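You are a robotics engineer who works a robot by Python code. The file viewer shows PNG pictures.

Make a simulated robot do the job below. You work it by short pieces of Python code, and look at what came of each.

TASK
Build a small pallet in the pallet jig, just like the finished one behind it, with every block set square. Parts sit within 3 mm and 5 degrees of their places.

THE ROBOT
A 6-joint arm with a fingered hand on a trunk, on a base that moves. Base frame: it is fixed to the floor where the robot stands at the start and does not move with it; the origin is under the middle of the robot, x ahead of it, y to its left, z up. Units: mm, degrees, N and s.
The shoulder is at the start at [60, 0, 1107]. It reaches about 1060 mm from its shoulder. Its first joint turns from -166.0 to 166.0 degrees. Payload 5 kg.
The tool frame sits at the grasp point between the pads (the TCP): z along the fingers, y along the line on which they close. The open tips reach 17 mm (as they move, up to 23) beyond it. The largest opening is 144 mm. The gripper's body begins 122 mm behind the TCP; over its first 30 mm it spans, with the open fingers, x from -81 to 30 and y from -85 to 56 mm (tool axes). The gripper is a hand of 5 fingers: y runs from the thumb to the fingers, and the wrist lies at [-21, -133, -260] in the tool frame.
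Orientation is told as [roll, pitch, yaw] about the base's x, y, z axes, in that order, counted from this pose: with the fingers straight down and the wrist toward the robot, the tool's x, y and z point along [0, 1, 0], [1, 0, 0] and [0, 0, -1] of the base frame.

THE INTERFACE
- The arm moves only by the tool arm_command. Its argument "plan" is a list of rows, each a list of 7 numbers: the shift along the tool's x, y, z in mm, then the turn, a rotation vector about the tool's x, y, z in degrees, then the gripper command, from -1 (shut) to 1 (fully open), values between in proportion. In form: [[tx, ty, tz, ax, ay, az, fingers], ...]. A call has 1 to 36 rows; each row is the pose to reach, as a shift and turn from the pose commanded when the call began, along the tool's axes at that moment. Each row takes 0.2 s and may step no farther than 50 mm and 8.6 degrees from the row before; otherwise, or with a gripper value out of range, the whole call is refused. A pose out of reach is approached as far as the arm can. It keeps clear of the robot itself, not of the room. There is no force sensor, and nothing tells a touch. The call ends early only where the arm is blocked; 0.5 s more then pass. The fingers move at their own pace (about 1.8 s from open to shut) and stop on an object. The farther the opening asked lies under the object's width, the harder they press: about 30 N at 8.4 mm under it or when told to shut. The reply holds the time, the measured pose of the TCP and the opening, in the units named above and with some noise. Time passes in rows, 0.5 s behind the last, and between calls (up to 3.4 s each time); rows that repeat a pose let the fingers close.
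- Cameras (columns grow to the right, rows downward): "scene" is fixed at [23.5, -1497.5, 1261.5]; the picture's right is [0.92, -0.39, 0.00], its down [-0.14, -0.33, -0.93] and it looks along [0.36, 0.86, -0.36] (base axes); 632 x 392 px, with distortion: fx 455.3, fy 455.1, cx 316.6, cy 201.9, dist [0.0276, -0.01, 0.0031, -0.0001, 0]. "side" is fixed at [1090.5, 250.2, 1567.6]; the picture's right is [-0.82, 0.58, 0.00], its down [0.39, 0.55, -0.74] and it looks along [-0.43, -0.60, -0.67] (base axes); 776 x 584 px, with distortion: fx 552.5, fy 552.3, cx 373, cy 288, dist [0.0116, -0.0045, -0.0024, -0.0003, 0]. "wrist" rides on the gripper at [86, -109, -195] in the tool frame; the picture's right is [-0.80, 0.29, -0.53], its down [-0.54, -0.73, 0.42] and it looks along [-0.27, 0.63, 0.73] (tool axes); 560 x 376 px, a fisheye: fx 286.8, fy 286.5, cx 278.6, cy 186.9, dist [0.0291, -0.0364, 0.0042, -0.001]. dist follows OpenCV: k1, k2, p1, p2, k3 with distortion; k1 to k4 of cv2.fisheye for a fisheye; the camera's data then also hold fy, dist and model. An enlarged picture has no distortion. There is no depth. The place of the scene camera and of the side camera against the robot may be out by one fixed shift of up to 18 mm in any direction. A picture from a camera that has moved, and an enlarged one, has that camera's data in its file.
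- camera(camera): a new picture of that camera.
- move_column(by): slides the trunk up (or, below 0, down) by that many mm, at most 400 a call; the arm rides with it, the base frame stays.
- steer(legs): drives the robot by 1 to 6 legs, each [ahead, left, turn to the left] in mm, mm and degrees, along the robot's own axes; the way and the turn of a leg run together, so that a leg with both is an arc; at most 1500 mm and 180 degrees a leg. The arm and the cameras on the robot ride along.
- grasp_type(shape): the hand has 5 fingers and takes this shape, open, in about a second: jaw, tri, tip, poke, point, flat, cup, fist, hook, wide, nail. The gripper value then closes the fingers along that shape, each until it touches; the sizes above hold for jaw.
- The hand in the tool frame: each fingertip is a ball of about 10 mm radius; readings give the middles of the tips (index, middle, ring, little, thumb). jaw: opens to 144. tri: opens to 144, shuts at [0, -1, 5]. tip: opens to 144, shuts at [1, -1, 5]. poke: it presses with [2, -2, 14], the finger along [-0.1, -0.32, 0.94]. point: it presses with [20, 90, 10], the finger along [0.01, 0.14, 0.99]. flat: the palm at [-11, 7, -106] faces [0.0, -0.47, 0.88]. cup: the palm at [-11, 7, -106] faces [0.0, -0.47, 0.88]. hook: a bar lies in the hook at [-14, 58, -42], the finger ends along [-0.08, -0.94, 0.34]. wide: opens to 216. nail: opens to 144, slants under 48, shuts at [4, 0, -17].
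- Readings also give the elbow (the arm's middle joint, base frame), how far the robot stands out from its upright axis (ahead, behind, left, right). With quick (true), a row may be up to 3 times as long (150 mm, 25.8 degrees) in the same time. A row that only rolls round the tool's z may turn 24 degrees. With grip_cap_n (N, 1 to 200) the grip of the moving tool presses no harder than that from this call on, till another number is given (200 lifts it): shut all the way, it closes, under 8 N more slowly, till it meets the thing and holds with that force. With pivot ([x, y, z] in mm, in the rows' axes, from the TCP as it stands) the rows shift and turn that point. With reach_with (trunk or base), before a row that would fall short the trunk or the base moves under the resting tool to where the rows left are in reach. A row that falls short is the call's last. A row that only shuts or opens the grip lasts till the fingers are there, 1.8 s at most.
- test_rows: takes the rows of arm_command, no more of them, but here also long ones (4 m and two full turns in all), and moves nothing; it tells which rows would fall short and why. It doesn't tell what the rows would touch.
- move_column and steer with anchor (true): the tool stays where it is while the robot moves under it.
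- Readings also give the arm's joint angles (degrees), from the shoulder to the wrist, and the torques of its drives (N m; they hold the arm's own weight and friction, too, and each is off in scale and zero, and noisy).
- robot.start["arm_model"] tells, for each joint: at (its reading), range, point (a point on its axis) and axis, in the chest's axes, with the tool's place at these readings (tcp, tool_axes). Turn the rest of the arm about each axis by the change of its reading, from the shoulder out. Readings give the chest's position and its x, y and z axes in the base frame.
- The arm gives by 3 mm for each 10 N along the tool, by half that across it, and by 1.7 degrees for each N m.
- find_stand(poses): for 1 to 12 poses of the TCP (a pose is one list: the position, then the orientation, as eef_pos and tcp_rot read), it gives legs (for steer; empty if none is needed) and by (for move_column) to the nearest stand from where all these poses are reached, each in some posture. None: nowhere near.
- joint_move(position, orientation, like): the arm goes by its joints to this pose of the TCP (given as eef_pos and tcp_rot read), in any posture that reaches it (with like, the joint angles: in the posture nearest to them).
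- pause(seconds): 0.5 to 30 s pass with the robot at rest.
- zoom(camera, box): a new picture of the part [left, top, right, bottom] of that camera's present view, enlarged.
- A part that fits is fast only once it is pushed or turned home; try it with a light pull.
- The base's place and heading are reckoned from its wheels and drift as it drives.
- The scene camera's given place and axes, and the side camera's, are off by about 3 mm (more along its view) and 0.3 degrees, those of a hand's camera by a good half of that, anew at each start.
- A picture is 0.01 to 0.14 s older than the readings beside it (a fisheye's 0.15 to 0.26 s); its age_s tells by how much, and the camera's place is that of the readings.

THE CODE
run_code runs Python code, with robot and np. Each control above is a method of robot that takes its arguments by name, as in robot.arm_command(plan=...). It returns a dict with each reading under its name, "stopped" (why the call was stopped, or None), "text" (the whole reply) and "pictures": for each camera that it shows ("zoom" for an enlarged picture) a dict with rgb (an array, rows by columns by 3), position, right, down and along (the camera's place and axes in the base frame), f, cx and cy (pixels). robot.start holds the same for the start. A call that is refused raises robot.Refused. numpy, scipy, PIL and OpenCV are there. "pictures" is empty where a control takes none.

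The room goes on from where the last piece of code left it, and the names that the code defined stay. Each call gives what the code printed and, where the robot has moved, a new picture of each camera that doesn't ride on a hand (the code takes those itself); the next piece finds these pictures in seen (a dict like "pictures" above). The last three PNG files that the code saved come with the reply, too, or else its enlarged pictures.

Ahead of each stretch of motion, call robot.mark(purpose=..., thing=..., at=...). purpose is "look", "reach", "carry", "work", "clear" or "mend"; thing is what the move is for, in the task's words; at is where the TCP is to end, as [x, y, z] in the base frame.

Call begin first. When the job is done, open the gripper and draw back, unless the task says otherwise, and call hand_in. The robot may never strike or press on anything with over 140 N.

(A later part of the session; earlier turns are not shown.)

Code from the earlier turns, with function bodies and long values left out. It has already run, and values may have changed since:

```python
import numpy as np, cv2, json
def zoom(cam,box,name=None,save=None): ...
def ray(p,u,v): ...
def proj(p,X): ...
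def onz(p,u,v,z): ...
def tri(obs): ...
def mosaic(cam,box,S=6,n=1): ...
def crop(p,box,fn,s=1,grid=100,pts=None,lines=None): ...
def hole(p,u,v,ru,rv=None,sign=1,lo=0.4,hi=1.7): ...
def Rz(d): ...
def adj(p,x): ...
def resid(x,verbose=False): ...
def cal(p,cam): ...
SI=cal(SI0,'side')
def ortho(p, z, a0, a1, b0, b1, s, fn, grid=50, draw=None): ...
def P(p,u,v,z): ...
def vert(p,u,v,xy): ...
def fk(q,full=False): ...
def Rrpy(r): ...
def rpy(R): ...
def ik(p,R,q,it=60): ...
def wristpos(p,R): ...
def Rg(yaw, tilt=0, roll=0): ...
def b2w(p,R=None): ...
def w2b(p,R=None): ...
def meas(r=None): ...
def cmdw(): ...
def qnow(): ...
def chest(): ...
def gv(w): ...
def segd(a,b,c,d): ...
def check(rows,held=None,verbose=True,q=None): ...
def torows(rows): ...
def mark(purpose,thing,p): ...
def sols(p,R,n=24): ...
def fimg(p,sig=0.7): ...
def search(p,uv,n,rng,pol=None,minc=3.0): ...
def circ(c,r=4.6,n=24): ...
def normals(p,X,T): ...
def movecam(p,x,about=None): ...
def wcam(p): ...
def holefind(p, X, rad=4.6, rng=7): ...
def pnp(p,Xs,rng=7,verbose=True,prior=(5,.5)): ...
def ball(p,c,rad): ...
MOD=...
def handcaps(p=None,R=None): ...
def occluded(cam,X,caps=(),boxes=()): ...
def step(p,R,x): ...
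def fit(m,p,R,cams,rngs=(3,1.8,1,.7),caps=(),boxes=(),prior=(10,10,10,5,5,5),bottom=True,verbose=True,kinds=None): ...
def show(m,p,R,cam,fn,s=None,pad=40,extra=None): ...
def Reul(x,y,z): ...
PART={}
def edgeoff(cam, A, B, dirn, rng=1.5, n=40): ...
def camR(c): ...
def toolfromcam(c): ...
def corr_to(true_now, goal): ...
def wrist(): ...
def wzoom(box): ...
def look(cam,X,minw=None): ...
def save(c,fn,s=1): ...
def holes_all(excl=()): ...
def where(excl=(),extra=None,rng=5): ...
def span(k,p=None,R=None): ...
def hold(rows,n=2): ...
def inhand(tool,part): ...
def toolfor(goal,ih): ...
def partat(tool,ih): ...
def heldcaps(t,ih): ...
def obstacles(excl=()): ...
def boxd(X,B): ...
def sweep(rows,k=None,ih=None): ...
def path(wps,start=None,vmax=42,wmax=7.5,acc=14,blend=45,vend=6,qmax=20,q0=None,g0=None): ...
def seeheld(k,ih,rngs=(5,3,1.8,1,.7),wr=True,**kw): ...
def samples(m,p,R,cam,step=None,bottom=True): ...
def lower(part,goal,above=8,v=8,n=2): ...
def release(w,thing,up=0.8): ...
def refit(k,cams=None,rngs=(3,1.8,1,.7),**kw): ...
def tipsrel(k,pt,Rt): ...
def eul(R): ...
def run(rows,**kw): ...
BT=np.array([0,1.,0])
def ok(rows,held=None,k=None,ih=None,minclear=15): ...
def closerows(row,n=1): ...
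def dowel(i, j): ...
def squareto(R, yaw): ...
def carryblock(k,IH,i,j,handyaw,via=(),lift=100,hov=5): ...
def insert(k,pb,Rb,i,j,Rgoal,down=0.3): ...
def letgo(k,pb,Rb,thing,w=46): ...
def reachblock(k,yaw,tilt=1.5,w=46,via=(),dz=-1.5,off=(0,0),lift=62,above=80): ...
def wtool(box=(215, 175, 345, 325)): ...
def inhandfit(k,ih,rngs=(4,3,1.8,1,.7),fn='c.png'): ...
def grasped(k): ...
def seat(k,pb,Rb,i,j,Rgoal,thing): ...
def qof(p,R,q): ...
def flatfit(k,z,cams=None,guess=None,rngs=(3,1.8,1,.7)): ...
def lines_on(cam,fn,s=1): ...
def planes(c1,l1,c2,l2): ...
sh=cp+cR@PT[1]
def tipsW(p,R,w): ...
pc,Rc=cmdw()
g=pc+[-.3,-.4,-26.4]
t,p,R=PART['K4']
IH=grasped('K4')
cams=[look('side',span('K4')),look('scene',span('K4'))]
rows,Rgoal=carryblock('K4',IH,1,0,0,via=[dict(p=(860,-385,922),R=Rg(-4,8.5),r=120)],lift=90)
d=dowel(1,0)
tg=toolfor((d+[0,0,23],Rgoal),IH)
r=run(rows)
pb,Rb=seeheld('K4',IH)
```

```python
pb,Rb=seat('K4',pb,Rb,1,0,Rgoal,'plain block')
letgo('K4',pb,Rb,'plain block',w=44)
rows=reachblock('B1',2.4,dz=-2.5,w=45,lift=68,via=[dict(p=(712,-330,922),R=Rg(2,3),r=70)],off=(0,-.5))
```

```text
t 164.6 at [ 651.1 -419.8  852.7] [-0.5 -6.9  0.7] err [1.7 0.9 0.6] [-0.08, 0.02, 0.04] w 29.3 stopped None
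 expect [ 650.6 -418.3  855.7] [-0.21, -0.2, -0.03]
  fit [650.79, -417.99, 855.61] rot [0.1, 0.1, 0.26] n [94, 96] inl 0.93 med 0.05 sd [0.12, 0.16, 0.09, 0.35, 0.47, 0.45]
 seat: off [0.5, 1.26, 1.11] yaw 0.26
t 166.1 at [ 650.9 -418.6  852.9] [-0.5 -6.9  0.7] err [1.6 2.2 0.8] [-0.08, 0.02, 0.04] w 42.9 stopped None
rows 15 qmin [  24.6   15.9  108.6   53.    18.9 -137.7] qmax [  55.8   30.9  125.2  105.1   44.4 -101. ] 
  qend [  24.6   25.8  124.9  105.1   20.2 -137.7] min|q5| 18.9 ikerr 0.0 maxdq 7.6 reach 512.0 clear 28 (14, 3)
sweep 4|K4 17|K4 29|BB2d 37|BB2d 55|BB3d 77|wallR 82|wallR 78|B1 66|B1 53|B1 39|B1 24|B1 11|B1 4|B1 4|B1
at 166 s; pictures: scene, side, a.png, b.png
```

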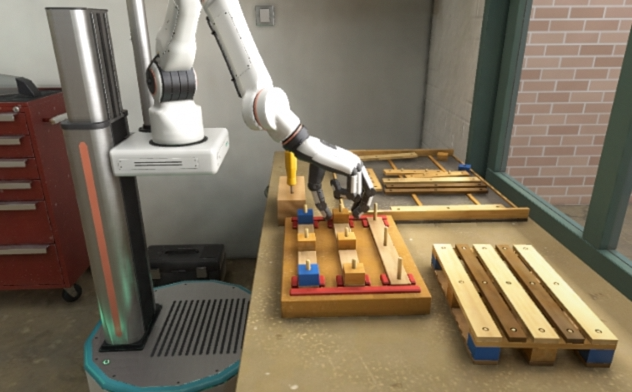

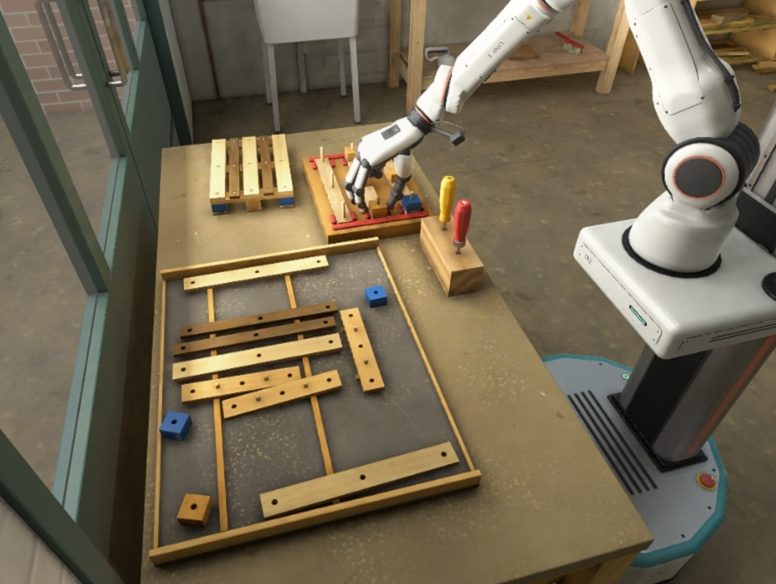

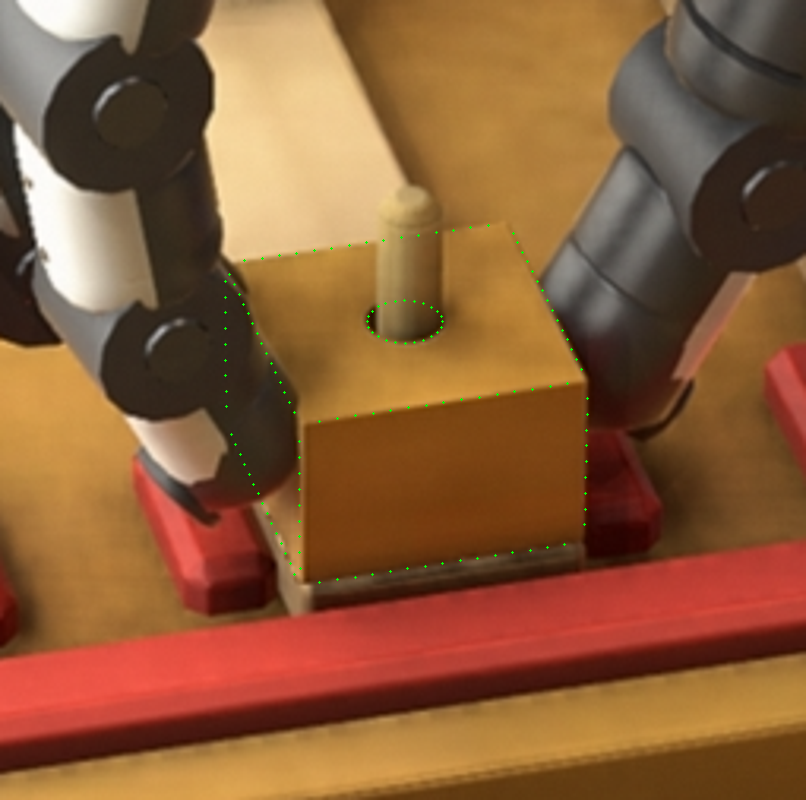

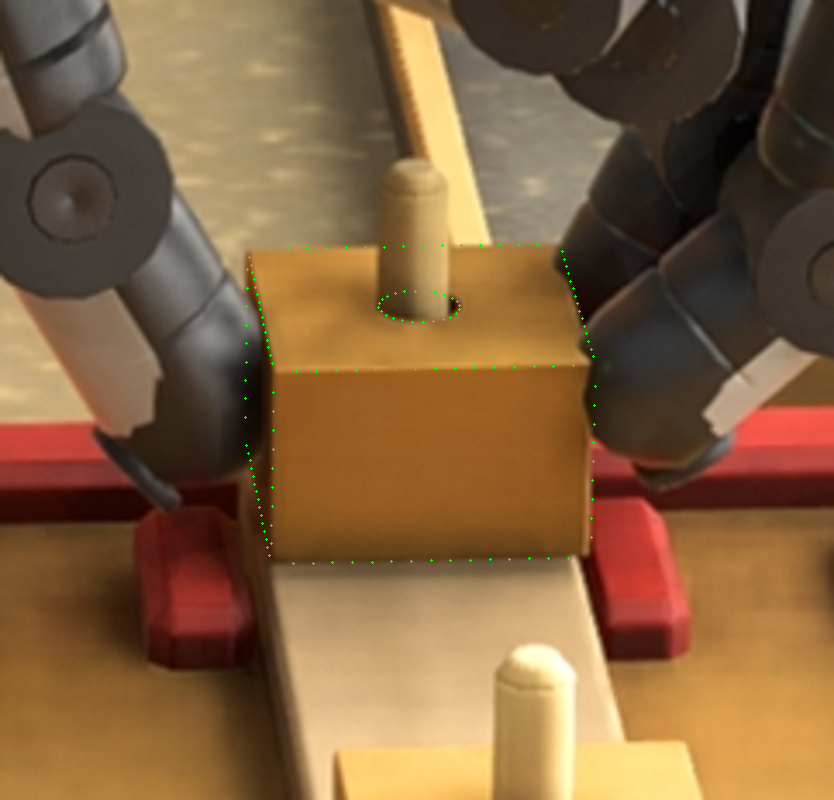

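```python
mark('reach','blue block',rows[-1][0]); r=run(rows+closerows(rows[-1],2),grip_cap_n=14); print(r['fingertips'])
IH=grasped('B1')
refit('K4')
rows,Rgoal=carryblock('B1',IH,2,0,0,lift=95)
```

```text
t 170.9 at [ 722.5 -166.7  815.9] [ 0.  -1.4  2.3] err [0.6 1.9 1.5] [-0.0, 0.1, -0.1] w 31.9 stopped None
[[11.6, 25.5, 6.4], [-12.6, 25.6, 4.9], [-35.6, -10.0, -85.6], [-51.4, -10.2, -94.6], [0.0, -25.4, 4.4]]
 in hand  fit [-0.45, 0.57, -1.82] rot [179.69, -2.21, 90.75] n [85] inl 0.95 med 0.06 sd [0.68, 1.0, 1.77, 1.26, 0.83, 0.69]
 tips in part frame [[25.1, 12.4, -7.2], [25.4, -11.8, -5.8], [-25.7, 0.1, -7.2]]
K4  fit [650.59, -418.09, 854.74] rot [0.21, 0.2, -0.0] n [31, 136] inl 0.91 med 0.07 sd [0.12, 0.29, 0.15, 0.45, 0.5, 0.47]
hover [ 729.8 -419.3  900.2] [ 0.3 -2.2  0.6]
rows 14 qmin [  24.7   15.1   94.5   41.4   19.  -132. ] qmax [ 47.6  33.9 125.3  99.9  42.2 -95.8] 
  qend [ 47.6  33.9  94.6  43.4  41.5 -99.6] min|q5| 19.0 ikerr 0.0 maxdq 12.9 reach 578.0 clear 36 (0, 3)
sweep 15|C3|13.1|floor 34|C3|34.4|C3 60|C3|55.8|C3 85|C3|79.6|C3 104|floor|97.3|floor 86|wallR|79.0|wallR 76|wallR|68.8|wallR 61|BB3d|54.4|BB3d 40|BB3d|28.1|BB3d 37|BB3d|26.0|BB3d 29|BB3d|15.1|BB3d 22|BB3d|5.6|BB3d 22|BB3d|5.6|BB3d 22|BB3d|5.6|BB3d
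at 171 s; pictures: scene, side, c.png
```

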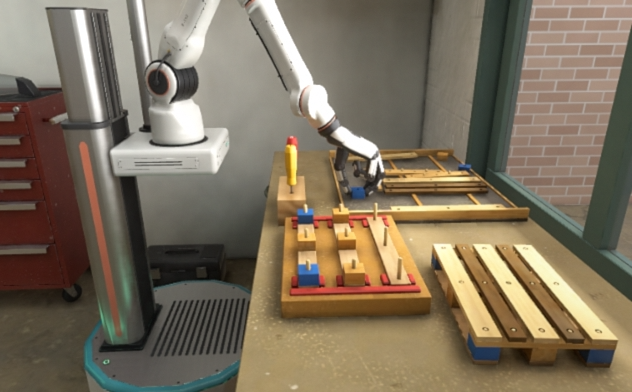

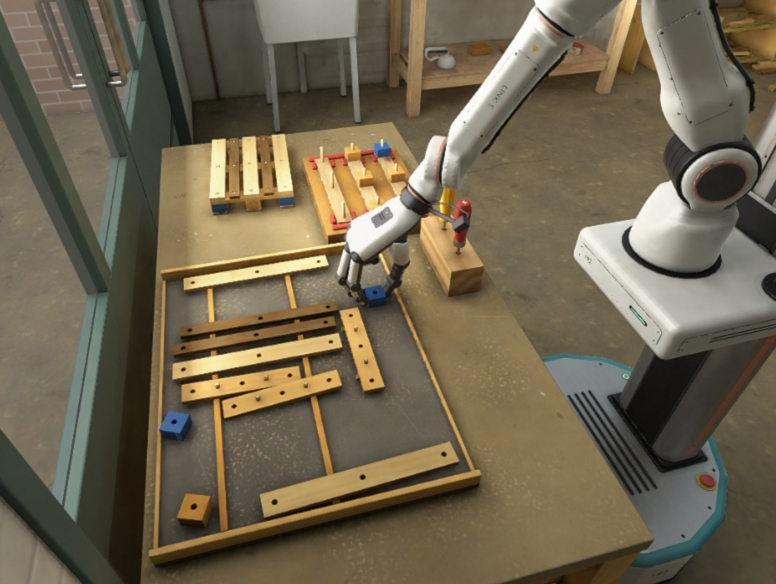

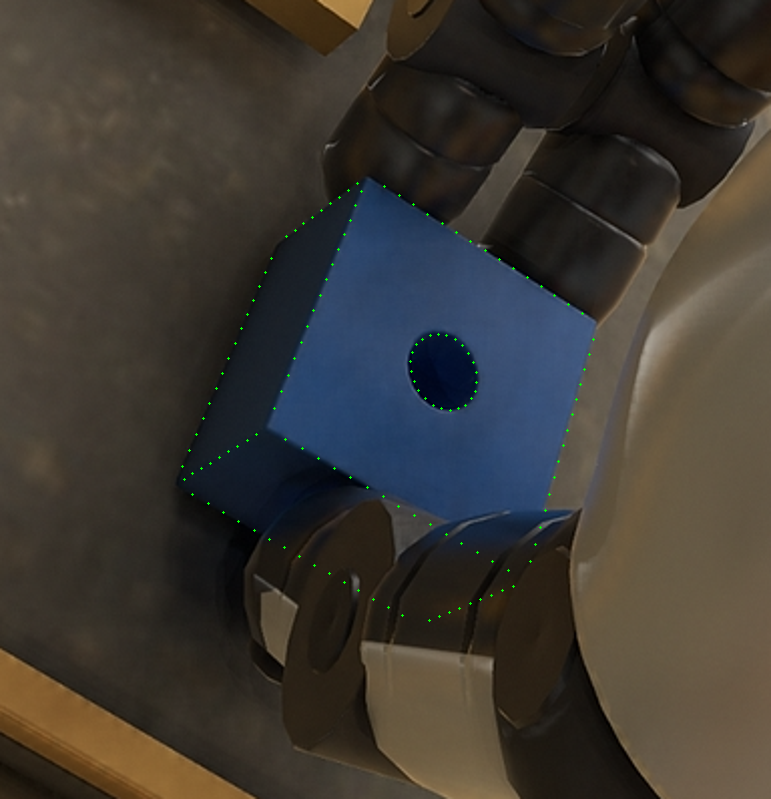

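```python
mark('carry','blue block',rows[-1][0]); r=run(rows); print(r['fingertips'])
pb,Rb=seeheld('B1',IH); refit('BB3'); print('dowel',dowel(2,0))
```

```text
t 173.9 at [ 731.6 -418.2  900.3] [ 0.2 -2.2  0.8] err [1.8 1.  0.2] [-0.08, 0.01, 0.16] w 30.6 stopped None
[[11.6, 25.0, 6.3], [-12.1, 25.0, 5.5], [-35.4, -6.9, -91.6], [-53.6, -6.9, -100.7], [0.0, -25.4, 4.4]]
 expect [ 732.1 -418.7  902.2] [-0.08, 0.01, 0.06]
  fit [732.76, -418.15, 902.7] rot [-0.71, -0.1, 0.14] n [95, 106] inl 0.93 med 0.06 sd [0.13, 0.16, 0.08, 0.31, 0.51, 0.5]
BB3  fit [731.32, -550.35, 830.94] rot [0.21, -0.03, -90.07] n [168, 346] inl 0.91 med 0.11 sd [0.1, 0.39, 0.18, 0.07, 0.26, 0.03]
dowel [ 731.5 -418.6  831. ]
at 174 s; pictures: scene, side, a.png, b.png
```

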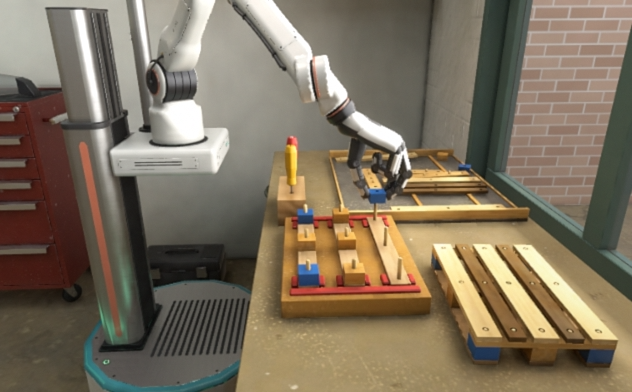

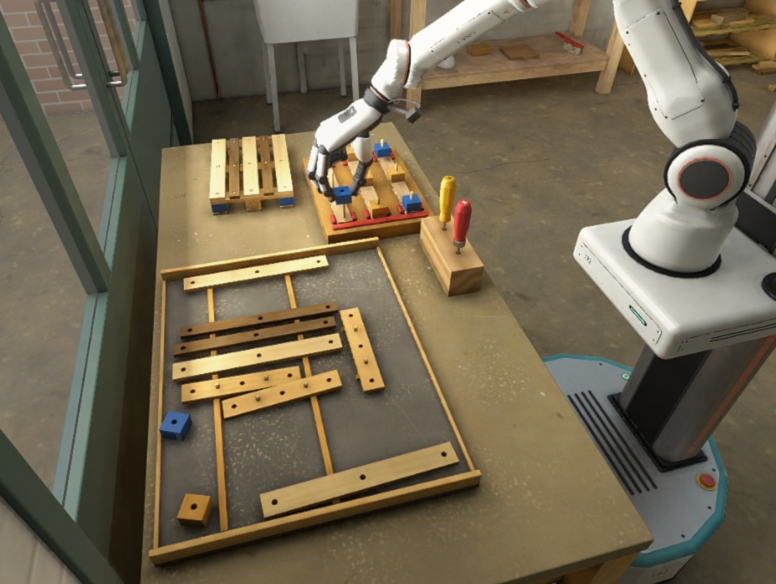

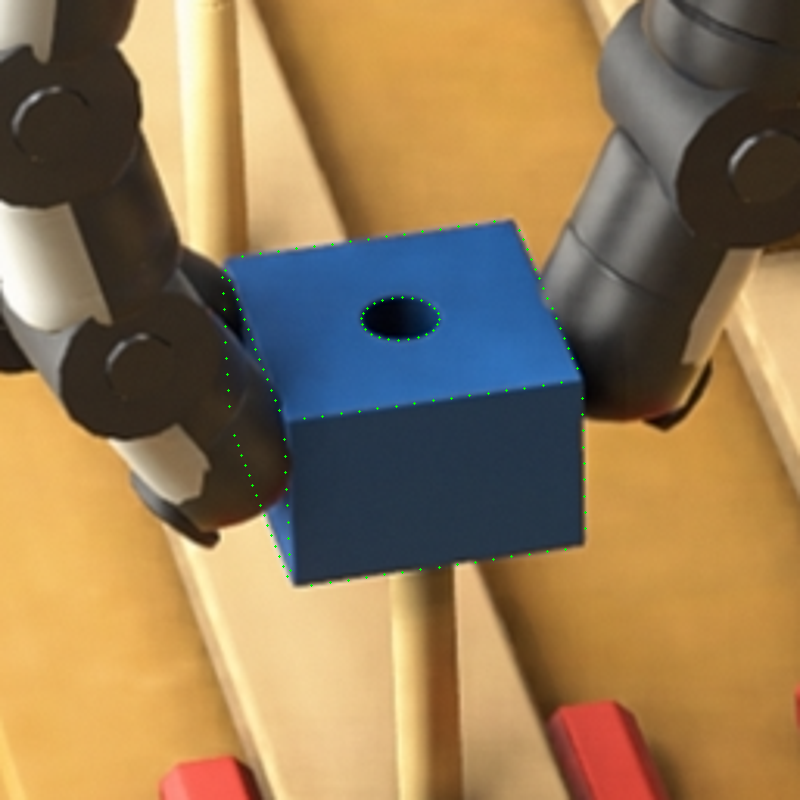

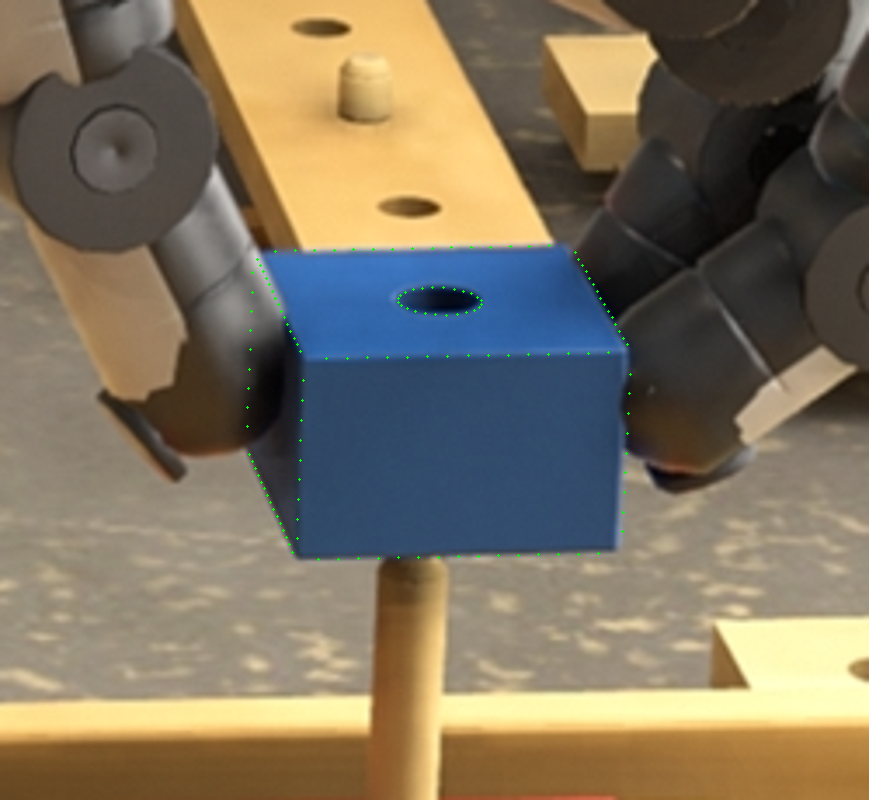

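```python
pb,Rb=seat('B1',pb,Rb,2,0,Rgoal,'blue block')
letgo('B1',pb,Rb,'blue block',w=45)
flatfit('K5',816.95,[look('side',span('K5'))]); flatfit('B4',816.95,[look('side',span('B4'))])
for u,v in [(407,1150),(441,1147),(472,2250),(516,2245),(486,2480),(527,2475)]: print(P(SI,u,v,800.1),end=' ')
RK=Rg(-7,6.5); GK=PART['K5'][1]+[0,0,-2.3]+Rz(-7)@[5.2,-2.5,0]; print(np.linalg.norm(wristpos(GK,RK)-sh))
pc,Rc=cmdw(); tgt=GK+[0,0,26]-BT
rows=hold(path([dict(p=pc+[0,0,65],v=26,r=30),dict(p=(900,-250,925),R=Rg(0,4),r=130),dict(p=tgt+[-8,-5,50],R=RK,w=46,r=40),dict(p=tgt,v=16)],vmax=46)); ok(rows)
print(robot.test_rows(plan=torows(rows+[(GK-BT,RK,0.)]))['text'])
```

```text
t 175.9 at [ 731.5 -418.6  852.1] [ 0.9 -2.1  0.4] err [3.  1.1 0.4] [-0.09, 0.02, 0.03] w 30.6 stopped None
 expect [ 732.7 -418.5  854.5] [-0.01, 0.01, -0.24]
  fit [731.5, -418.54, 854.64] rot [0.15, 0.14, -0.01] n [91, 102] inl 0.91 med 0.07 sd [0.14, 0.18, 0.1, 0.36, 0.51, 0.47]
 seat: off [0.03, 0.06, 0.14] yaw -0.01
t 177.4 at [ 730.7 -417.8  851.6] [ 1.  -2.1  0.4] err [ 2.2  1.8 -0.1] [0.01, 0.02, 0.03] w 44.9 stopped None
K5  fit [1082.54, 199.23, 816.95] rot [0.0, 0.0, -20.26] n [136] inl 1.00 med 0.09 sd [0.12, 0.15, 0.06, 0.03, 0.03, 0.44]
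B4  fit [1110.11, 47.03, 816.95] rot [0.0, 0.0, -25.6] n [141] inl 0.95 med 0.10 sd [0.15, 0.17, 0.06, 0.03, 0.03, 0.48]
[1051.1 -228.1  800.1] [1040.1 -226.8  800.1] [1050.   172.5  800.1] [1039.5  173.9  800.1] [1049.8  231.3  800.1] [1040.4  232.5  800.1] 759.9814858279981
rows 25 qmin [ -16.2   32.4   28.6  -38.3   17.1 -103.4] qmax [47.7 76.4 94.5 47.7 43.  29.6] 
  qend [-16.2  76.4  28.6 -38.2  43.   28.5] min|q5| 17.1 ikerr 0.0 maxdq 15.5 reach 760.0 clear 76 (0, 7)
sweep 3|B1 20|BB3d 32|BB3d 37|BB3d 63|BB3d 79|wallR 84|wallR 96|wallR 105|D1 94|D1 91|D1 88|D2 84|W2 76|C1d 73|C2d 76|B4 74|B4 69|K5 59|K5 45|K5 32|K5 17|K5 8|K5 8|K5 8|K5
every row is in reach
fingertips at the last pose, as now bent (base frame): [[1114.0, -204.0, 810.0], [1103.0, -227.0, 810.0], [1045.0, -223.0, 892.0], [1036.0, -237.0, 902.0], [1049.0, -185.0, 805.0]]
at 177 s; pictures: scene, side, a.png, b.png
```

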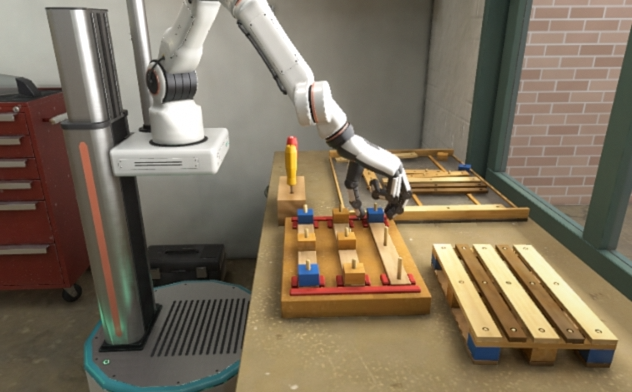

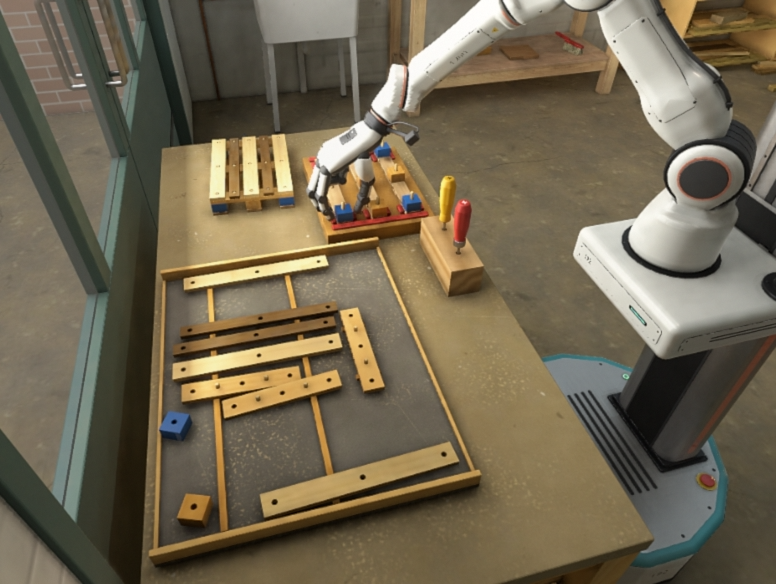

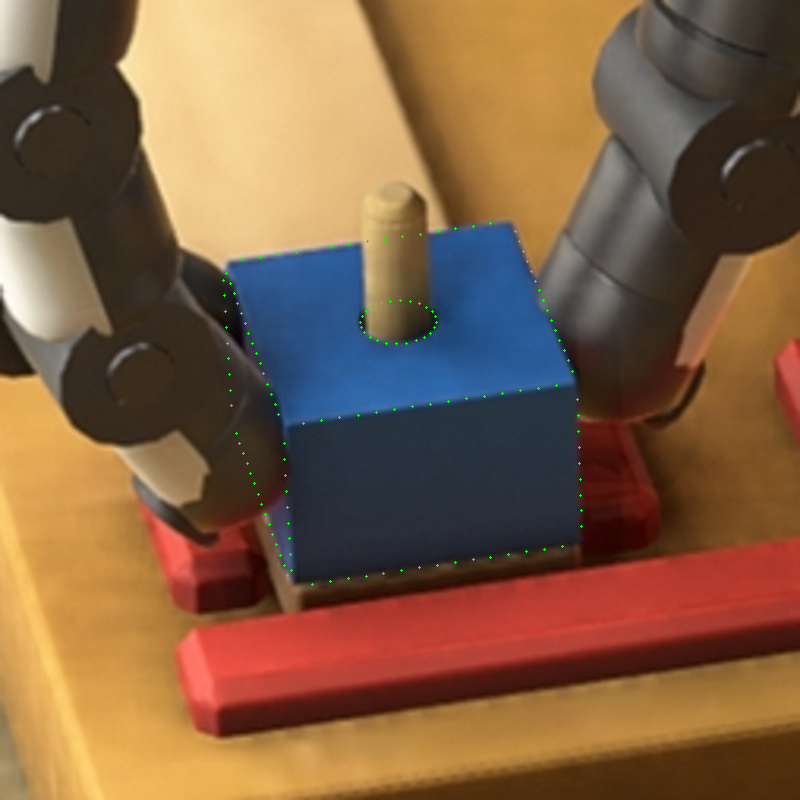

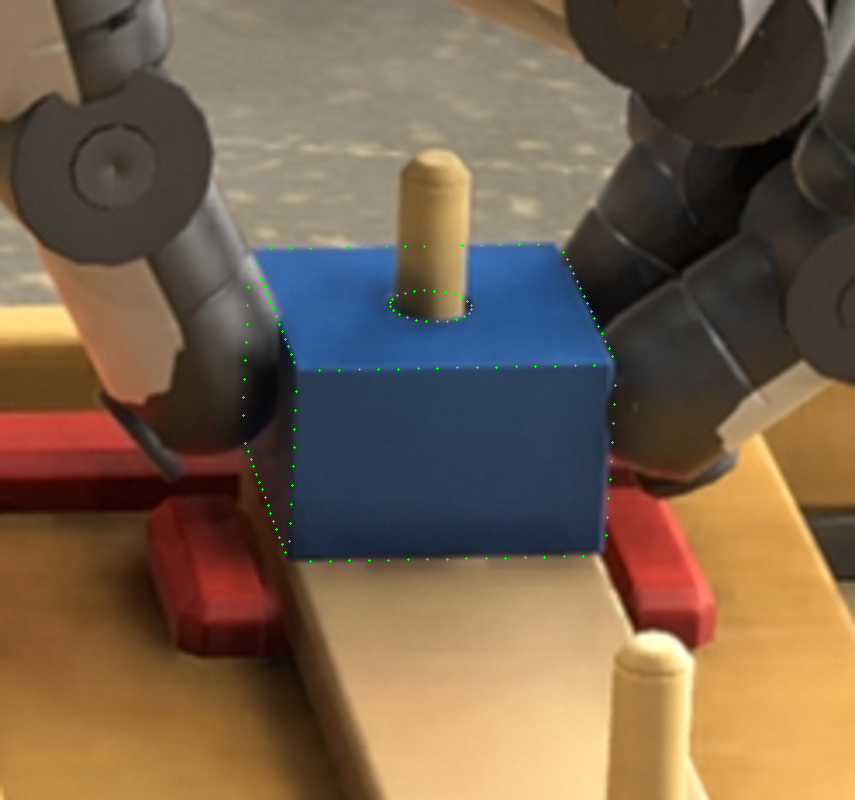

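```python
mark('reach','plain block',tgt); r=run(rows); print(r['fingertips'],r['joint angles'],r['trunk travel left (down, up)'])
def relfit(k,box=(205,195,335,345),zprior=1.2):
    # pose of the tool from a part that lies still, seen by the wrist camera
    t,p,R=PART[k]; pm,Rm=meas(); ih=inhand((pm,Rm),(p,R)); z=wtool(box)
    print(' rel',end=''); a=fit(MOD[t],ih[0],ih[1],[z],caps=handcaps(np.zeros(3),np.eye(3)),rngs=(4,3,1.8,1,.7),prior=(3,3,.3,.1,.1,.3)); show(MOD[t],*a,z,'c.png',pad=120)
    pt=p-Rm@a[0]; print(' tcp by part',pt,'vs reading',pt-pm,'vs cmd',pt-cmdw()[0]); return pt,Rm
try: where()
except Exception as e: print(e)
pt,Rt=relfit('K5'); tipsrel('K5',pt,Rt)
za=look('side',[pt-[0,0,15]]); T=pt+np.array(r['fingertips'])@Rt.T; crop(za,[150,100,630,480],'a.png',s=2,lines=[ball(za,t,10) for t in T[[0,1,4]]])
```

```text
t 183.4 at [1089.3  197.3  842.8] [-0.1 -6.5 -6.7] err [1.9 2.2 2.2] [-0.1, 0.01, 0.29] w 44.7 stopped None
[[12.8, 33.3, 6.5], [-12.3, 33.4, 6.6], [-35.1, -9.7, -78.8], [-51.9, -11.7, -88.1], [0.9, -34.5, 3.6]] [-16.2, 76.4, 0.0, 28.5, -38.0, 43.1, 27.9] [-516.0, 74.0]
pnp 2 [-0.22, -3.89, -2.73, 0.11, -0.01, -0.1] res px [0.01, 0.01]
 true tcp [1088.1  195.2  839.3] [-0.0, -6.48, -6.64] | vs cam-reading [-0.4 -3.8 -2.9] vs reading [-1.2 -2.1 -3.5] vs cmd [ 0.7  0.1 -1.3]
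 rel  fit [1.25, -7.05, 24.97] rot [178.62, -6.37, 104.15] n [107] inl 1.00 med 0.05 sd [0.29, 0.42, 0.82, 0.3, 0.39, 0.47]
 tcp by part [1086.5  197.5  842.6] vs reading [-2.8  0.2 -0.3] vs cmd [-0.8  2.4  1.9]
 tips in part frame [[34.2, 20.2, 22.9], [40.2, -4.2, 22.9], [-28.8, -7.3, 18.1]]
at 183 s; pictures: scene, side, c.png, a.png
```

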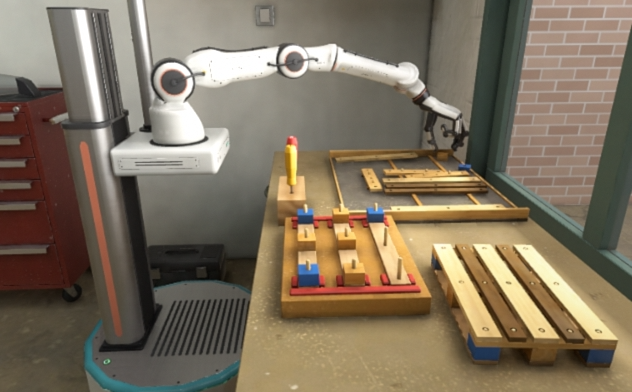

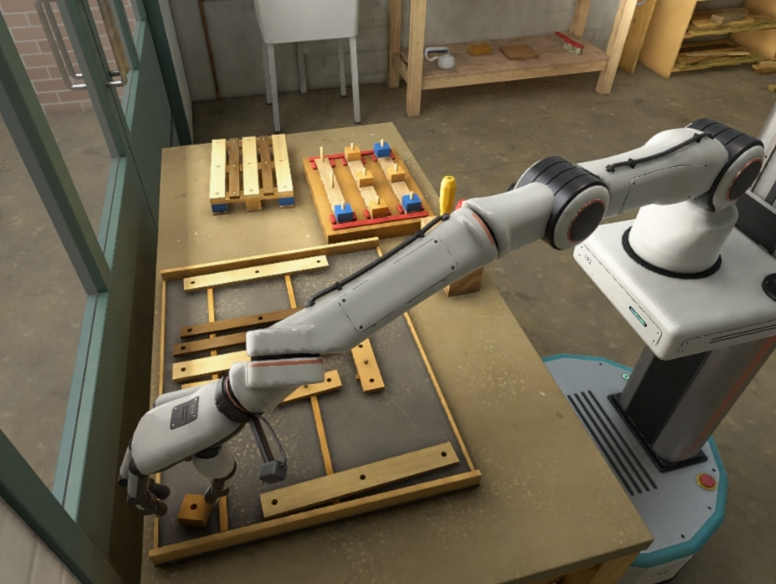

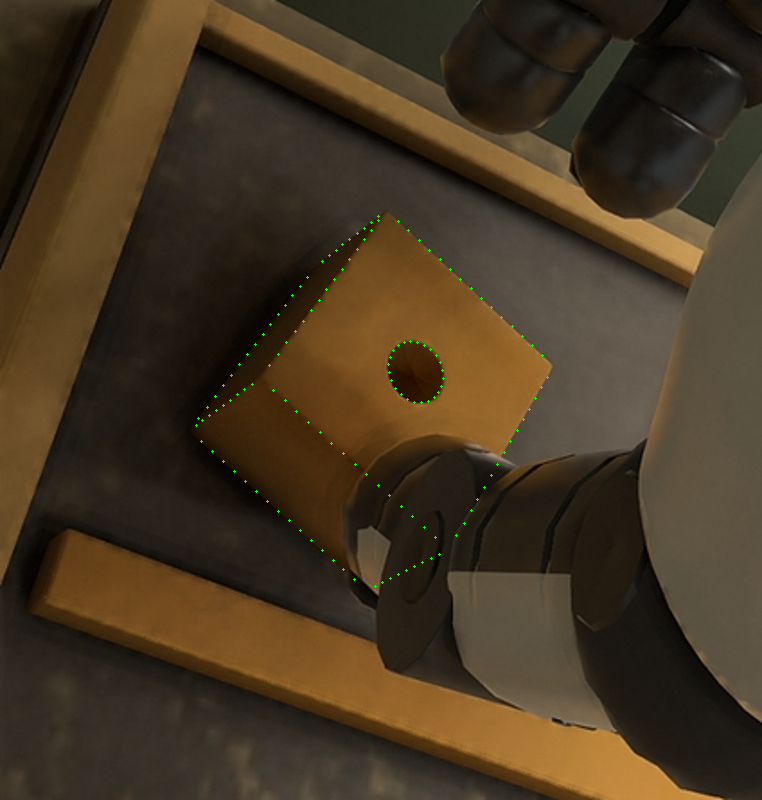

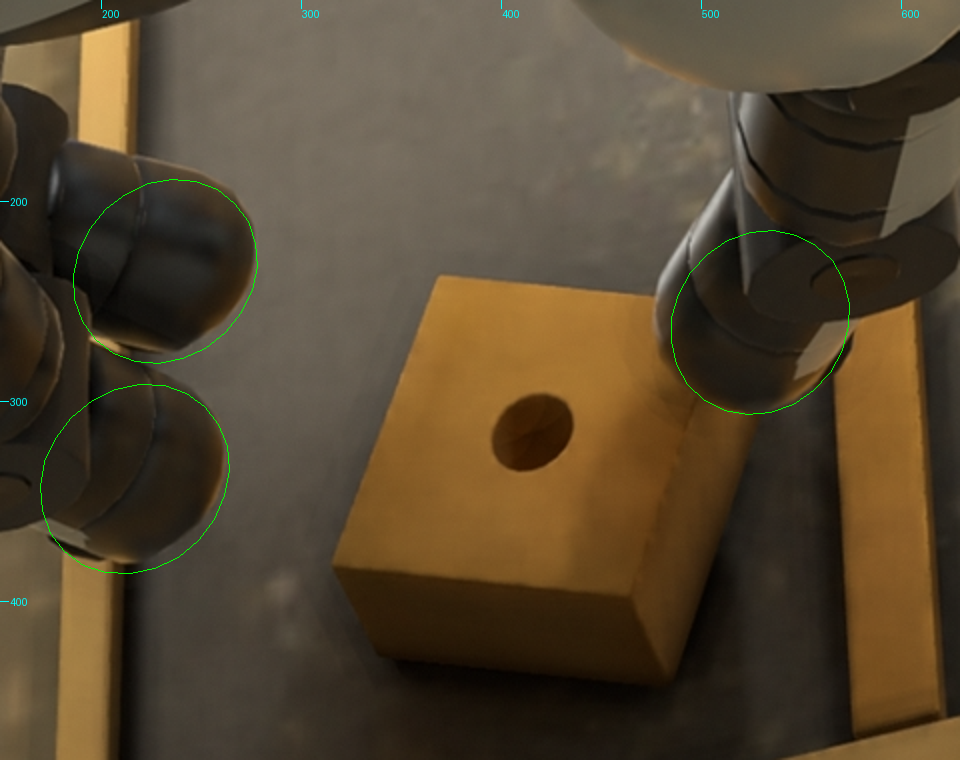

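```python
pc,Rc=cmdw(); g=pc+[0,-1.0,-27.8]
rows=path([dict(p=g+[-.8,0,12],v=12,r=2),dict(p=g+[-.4,0,5],v=6,r=1),dict(p=g,v=3,w=38.5)],vend=3,acc=6); check(rows); print([(round(r_[0][2]-g[2],1),round((r_[2]+1)*71.15,1)) for r_ in rows])
mark('reach','plain block',g); r=run(rows+closerows(rows[-1],2),grip_cap_n=14); print(r['fingertips'])
t,p,R=PART['K5']; PART['K5']=(t,p+[4,0,0],Rz(-9))
IH=grasped('K5')
za=look('side',span('K5')); save(za,'a.png')
rows,Rgoal=carryblock('K5',IH,2,1,0,via=[dict(p=(900,-280,925),R=Rg(0,6.5),r=140)],lift=90)
```

```text
rows 5 qmin [-16.1  75.5  29.9 -39.   40.   30.2] qmax [-16.   77.8  31.2 -38.6  41.1  31.3] 
  qend [-16.   77.8  29.9 -39.   40.   31.3] min|q5| 40.0 ikerr 0.0 maxdq 2.6 reach 759.0 clear 236 (4, 0)
[(np.float64(20.8), 46.0), (np.float64(12.0), 46.0), (np.float64(6.2), 46.0), (np.float64(3.0), 42.9), (np.float64(0.0), 38.5)]
t 185.8 at [1087.8  195.9  814.1] [-0.1 -6.5 -6.7] err [0.4 1.8 1.3] [-0.1, 0.01, 0.29] w 31.6 stopped None
[[13.1, 25.1, 6.7], [-13.7, 24.9, 5.8], [-34.4, -10.3, -84.6], [-50.9, -10.5, -94.5], [0.4, -26.7, 4.3]]
 in hand  fit [2.61, 0.34, -2.38] rot [-179.36, -5.99, 89.97] n [102] inl 0.99 med 0.05 sd [0.56, 0.85, 1.49, 1.01, 0.68, 0.55]
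 tips in part frame [[25.6, 10.4, -6.6], [25.3, -16.4, -5.4], [-26.2, -2.3, -9.4]]
hover [ 730.  -554.   899.6] [-0.6 -6.  -0.1]
rows 27 qmin [ -16.    36.7   30.7  -38.7   15.5 -103.2] qmax [56.3 76.3 88.1 45.8 53.8 30.5] 
  qend [  56.3   48.5   71.2   37.9   53.2 -103.2] min|q5| 15.5 ikerr 0.0 maxdq 17.0 reach 758.0 clear 151 (19, 7)
sweep 17|floor|12.5|floor 43|floor|37.0|wallL 65|wallL|52.5|wallL 90|floor|80.3|wallL 88|B4|84.2|B4 82|B4|78.4|B4 84|C2d|80.9|B4 80|C1d|72.6|C1d 83|C1d|76.5|C1d 89|W2|84.6|W2 91|D2|86.5|D2 93|D1|88.4|D1 95|D1|90.6|D1 108|W1|97.8|D1 94|wallR|86.8|wallR 82|wallR|76.3|wallR 81|wallR|76.9|wallR 80|B1|81.1|wallR 58|BB3d|67.4|B1 51|BB3d|49.8|BB3d 61|BB3d|52.3|BB3d 38|BB3d|28.9|BB3d 35|BB3d|26.6|BB3d 28|BB3d|15.5|BB3d 21|BB3d|5.7|BB3d 21|BB3d|5.7|BB3d 21|BB3d|5.7|BB3d
at 186 s; pictures: scene, side, c.png, a.png
```

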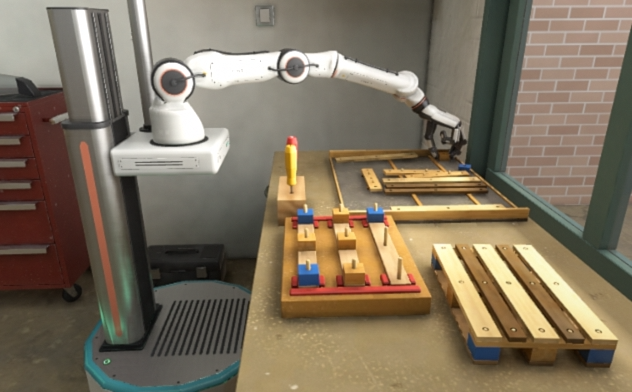

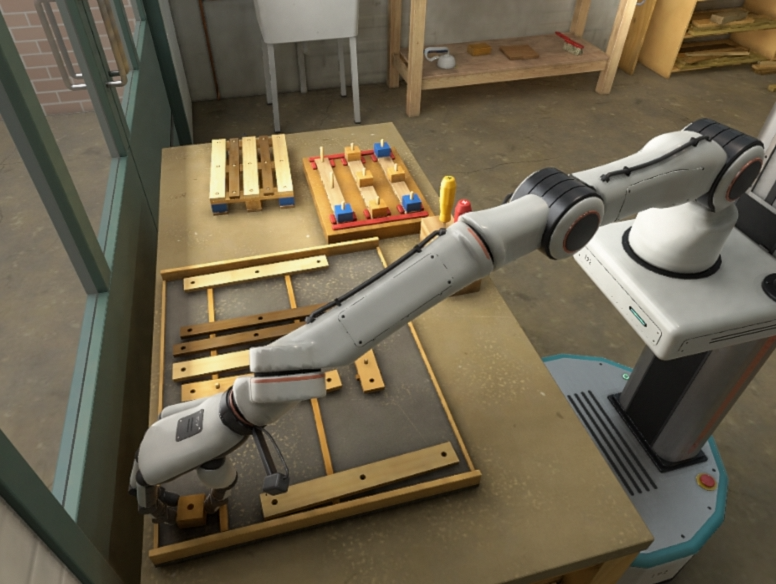

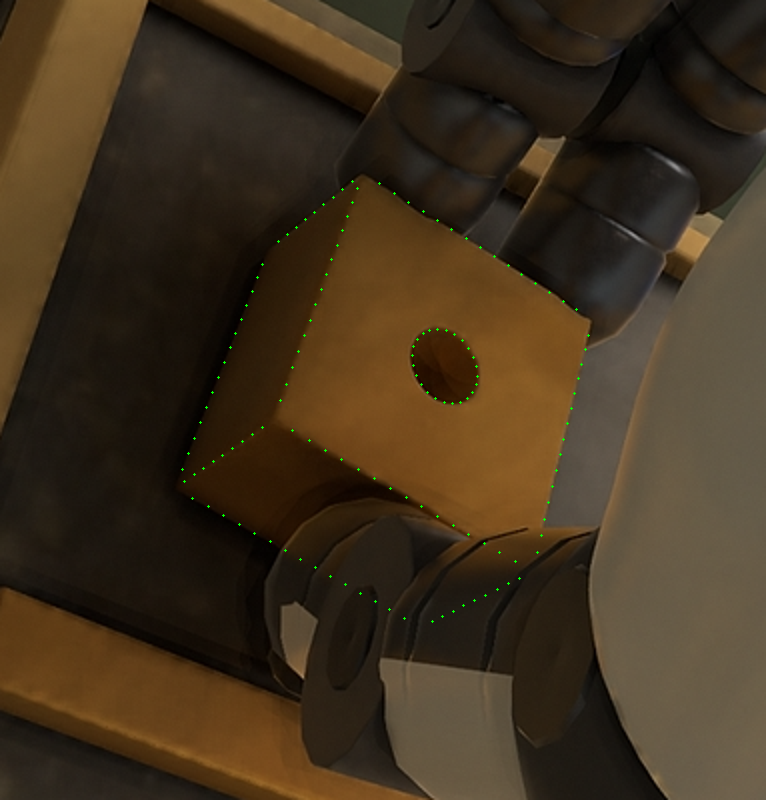

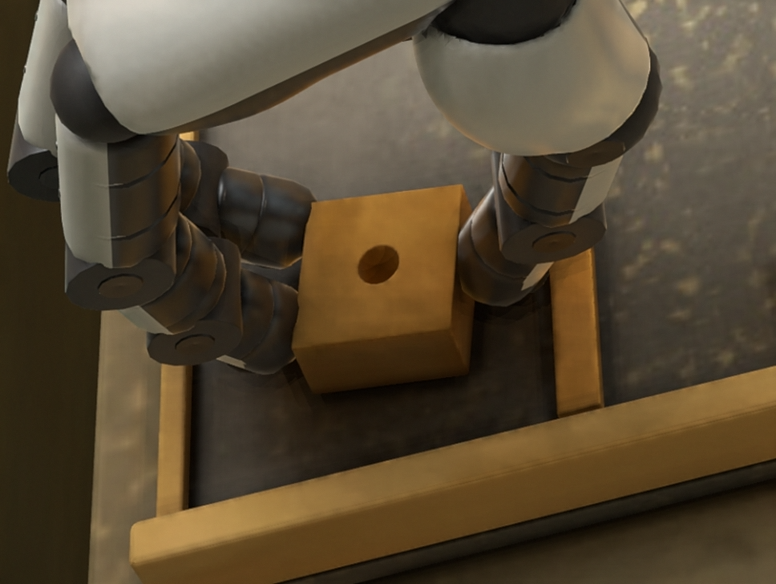

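```python
mark('carry','plain block',rows[-1][0]); r=run(rows); print(r['fingertips'])
pb,Rb=seeheld('K5',IH); print('dowel',dowel(2,1))
```

```text
t 192.1 at [ 732.  -553.1  899.6] [-0.6 -5.8 -0.1] err [ 2.   0.9 -0. ] [0.04, 0.19, -0.03] w 30.1 stopped None
[[13.1, 25.1, 6.7], [-11.8, 25.7, 4.2], [-36.7, -5.7, -93.3], [-51.4, -7.9, -99.4], [0.4, -26.7, 4.3]]
 expect [ 732.1 -550.5  902. ] [0.04, 0.19, -0.13]
  fit [732.37, -549.76, 901.72] rot [-0.33, -0.06, -0.07] n [102, 99] inl 0.96 med 0.05 sd [0.12, 0.16, 0.08, 0.31, 0.48, 0.46]
dowel [ 731.3 -550.4  831. ]
at 192 s; pictures: scene, side, a.png, b.png
```

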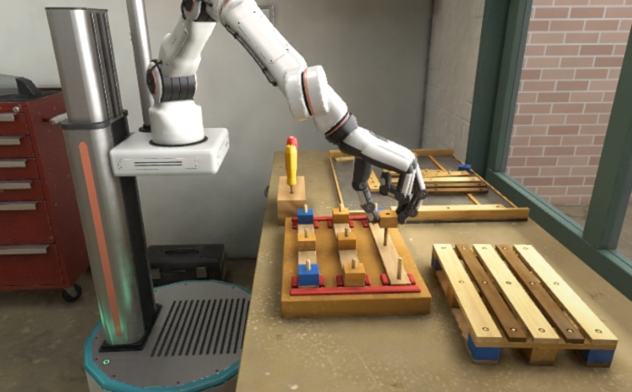

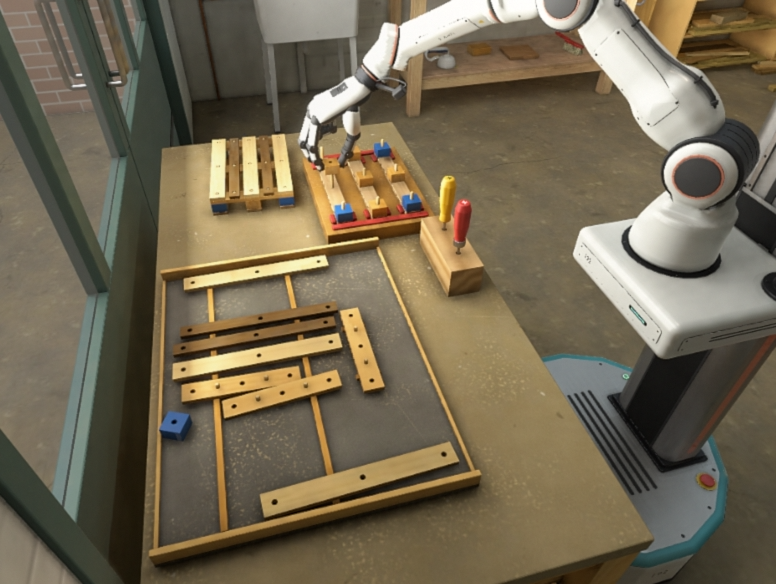

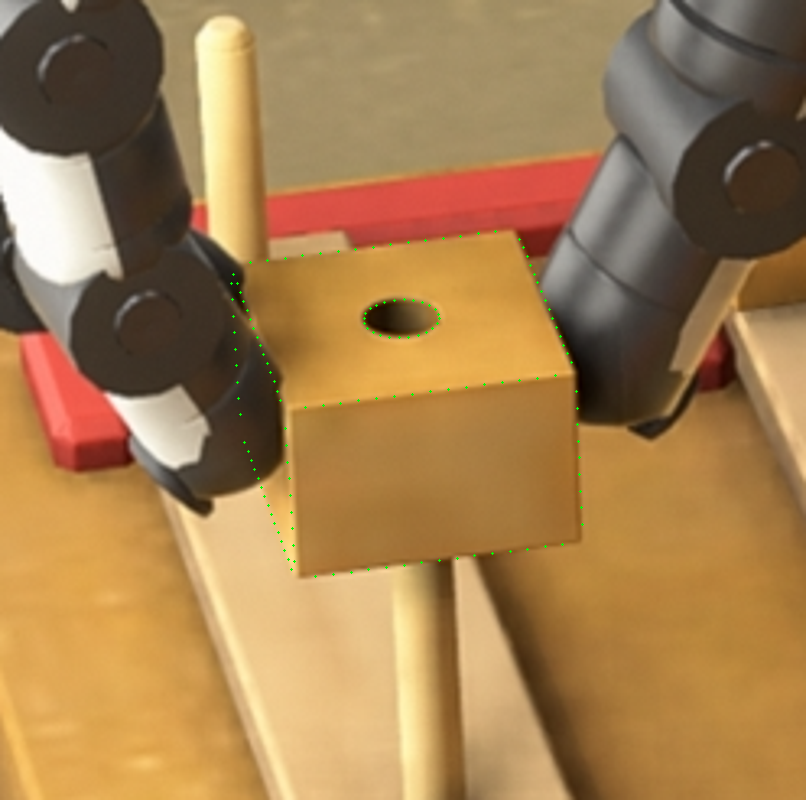

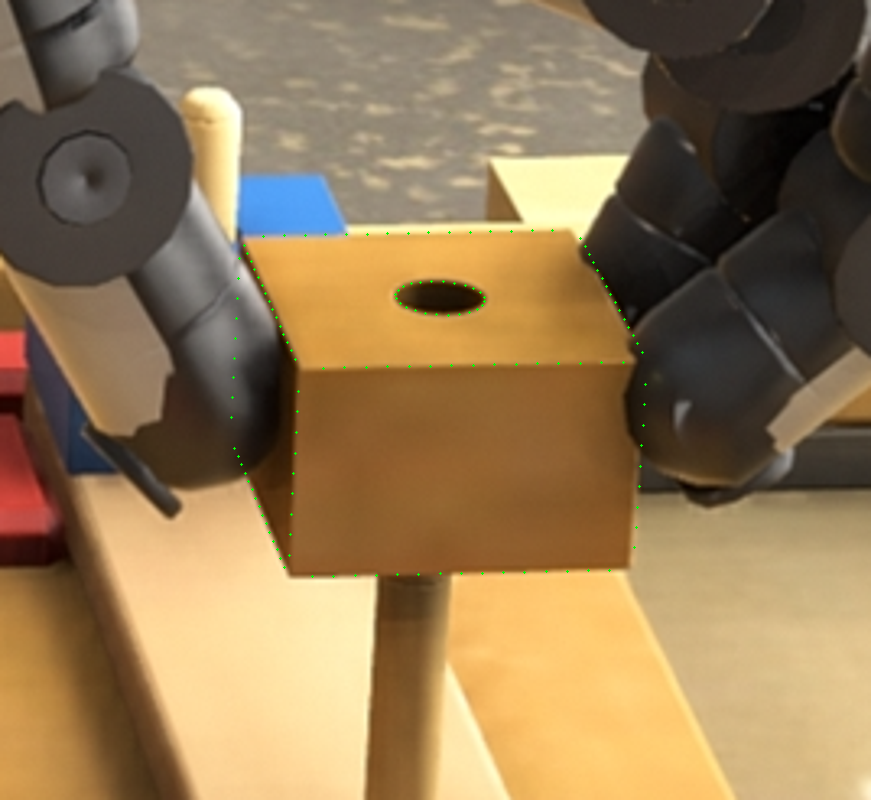

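```python
pb,Rb=seat('K5',pb,Rb,2,1,Rgoal,'plain block')
letgo('K5',pb,Rb,'plain block',w=44)
RK=Rg(-18,7.3); GK=PART['B4'][1]+[0,0,-2.7]+Rz(-18)@[0.5,-1.2,0]; print(np.linalg.norm(wristpos(GK,RK)-sh))
pc,Rc=cmdw(); tgt=GK+[0,0,26]-[0,1.5,0.8]
rows=hold(path([dict(p=pc+[0,0,65],v=26,r=30),dict(p=(900,-300,925),R=Rg(-6,6.5),r=130),dict(p=tgt+[-8,-5,50],R=RK,w=47,r=40),dict(p=tgt,v=16)],vmax=46)); ok(rows)
print(robot.test_rows(plan=torows(rows+[(GK-BT,RK,0.)]))['text'])
mark('reach','blue block',tgt); r=run(rows); print(r['fingertips'],r['joint angles'])
pt,Rt=relfit('B4'); tipsrel('B4',pt,Rt)
```

```text
t 193.8 at [ 730.  -552.5  853.1] [-0.5 -5.8 -0.1] err [1.  2.1 0.9] [-0.19, 0.14, 0.01] w 29.7 stopped None
 expect [ 730.3 -549.2  855.2] [-0.23, -0.06, -0.06]
  fit [731.05, -550.12, 855.44] rot [-0.21, -0.35, 0.49] n [95, 97] inl 0.89 med 0.07 sd [0.15, 0.16, 0.09, 0.33, 0.5, 0.5]
 seat: off [-0.27, 0.23, 0.94] yaw 0.49
t 195.3 at [ 729.9 -552.4  853.6] [-0.6 -5.8 -0.1] err [1.  2.2 1.4] [-0.28, 0.14, 0.0] w 43.2 stopped None
757.4402920303509
rows 25 qmin [  -7.1   37.4   32.1  -41.7   15.2 -105.8] qmax [56.3 74.9 87.1 45.2 53.  34.1] 
  qend [ -7.1  74.9  32.1 -41.7  41.3  34.1] min|q5| 15.2 ikerr 0.0 maxdq 19.2 reach 756.0 clear 153 (4, 7)
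sweep 4|K5 20|BB3d 30|BB3d 37|BB3d 62|BB3d 47|BB3d 62|BB3d 86|B1 79|wallR 82|wallR 92|wallR 100|D1 87|D1 82|D1 78|D2 74|W2 64|C1d 59|C1d 58|B4 45|B4 32|B4 18|B4 10|B4 10|B4 10|B4
every row is in reach
fingertips at the last pose, as now bent (base frame): [[1080.0, -360.0, 810.0], [1065.0, -379.0, 810.0], [1009.0, -365.0, 891.0], [998.0, -375.0, 901.0], [1021.0, -329.0, 804.0]]
t 201.3 at [1109.    45.5  841.2] [ -0.1  -7.2 -17.8] err [-1.3  1.2  1.8] [-0.06, 0.13, 0.19] w 44.6 stopped None
[[13.4, 32.9, 6.1], [-11.6, 33.8, 6.4], [-36.6, -9.6, -78.9], [-51.9, -12.0, -87.1], [-0.7, -35.6, 4.3]] [-7.1, 75.0, 0.0, 31.6, -41.1, 41.7, 33.0]
 rel  fit [0.41, -2.75, 25.17] rot [179.13, -7.17, 98.13] n [110] inl 0.98 med 0.08 sd [0.52, 0.78, 1.54, 0.31, 0.29, 0.4]
 tcp by part [1109.6   46.8  842.3] vs reading [0.6 1.3 1.1] vs cmd [-0.6  2.6  2.8]
 tips in part frame [[30.9, 17.4, 23.4], [35.2, -7.3, 23.2], [-34.7, -5.8, 16.6]]
at 201 s; pictures: scene, side, a.png, b.png, c.png
```

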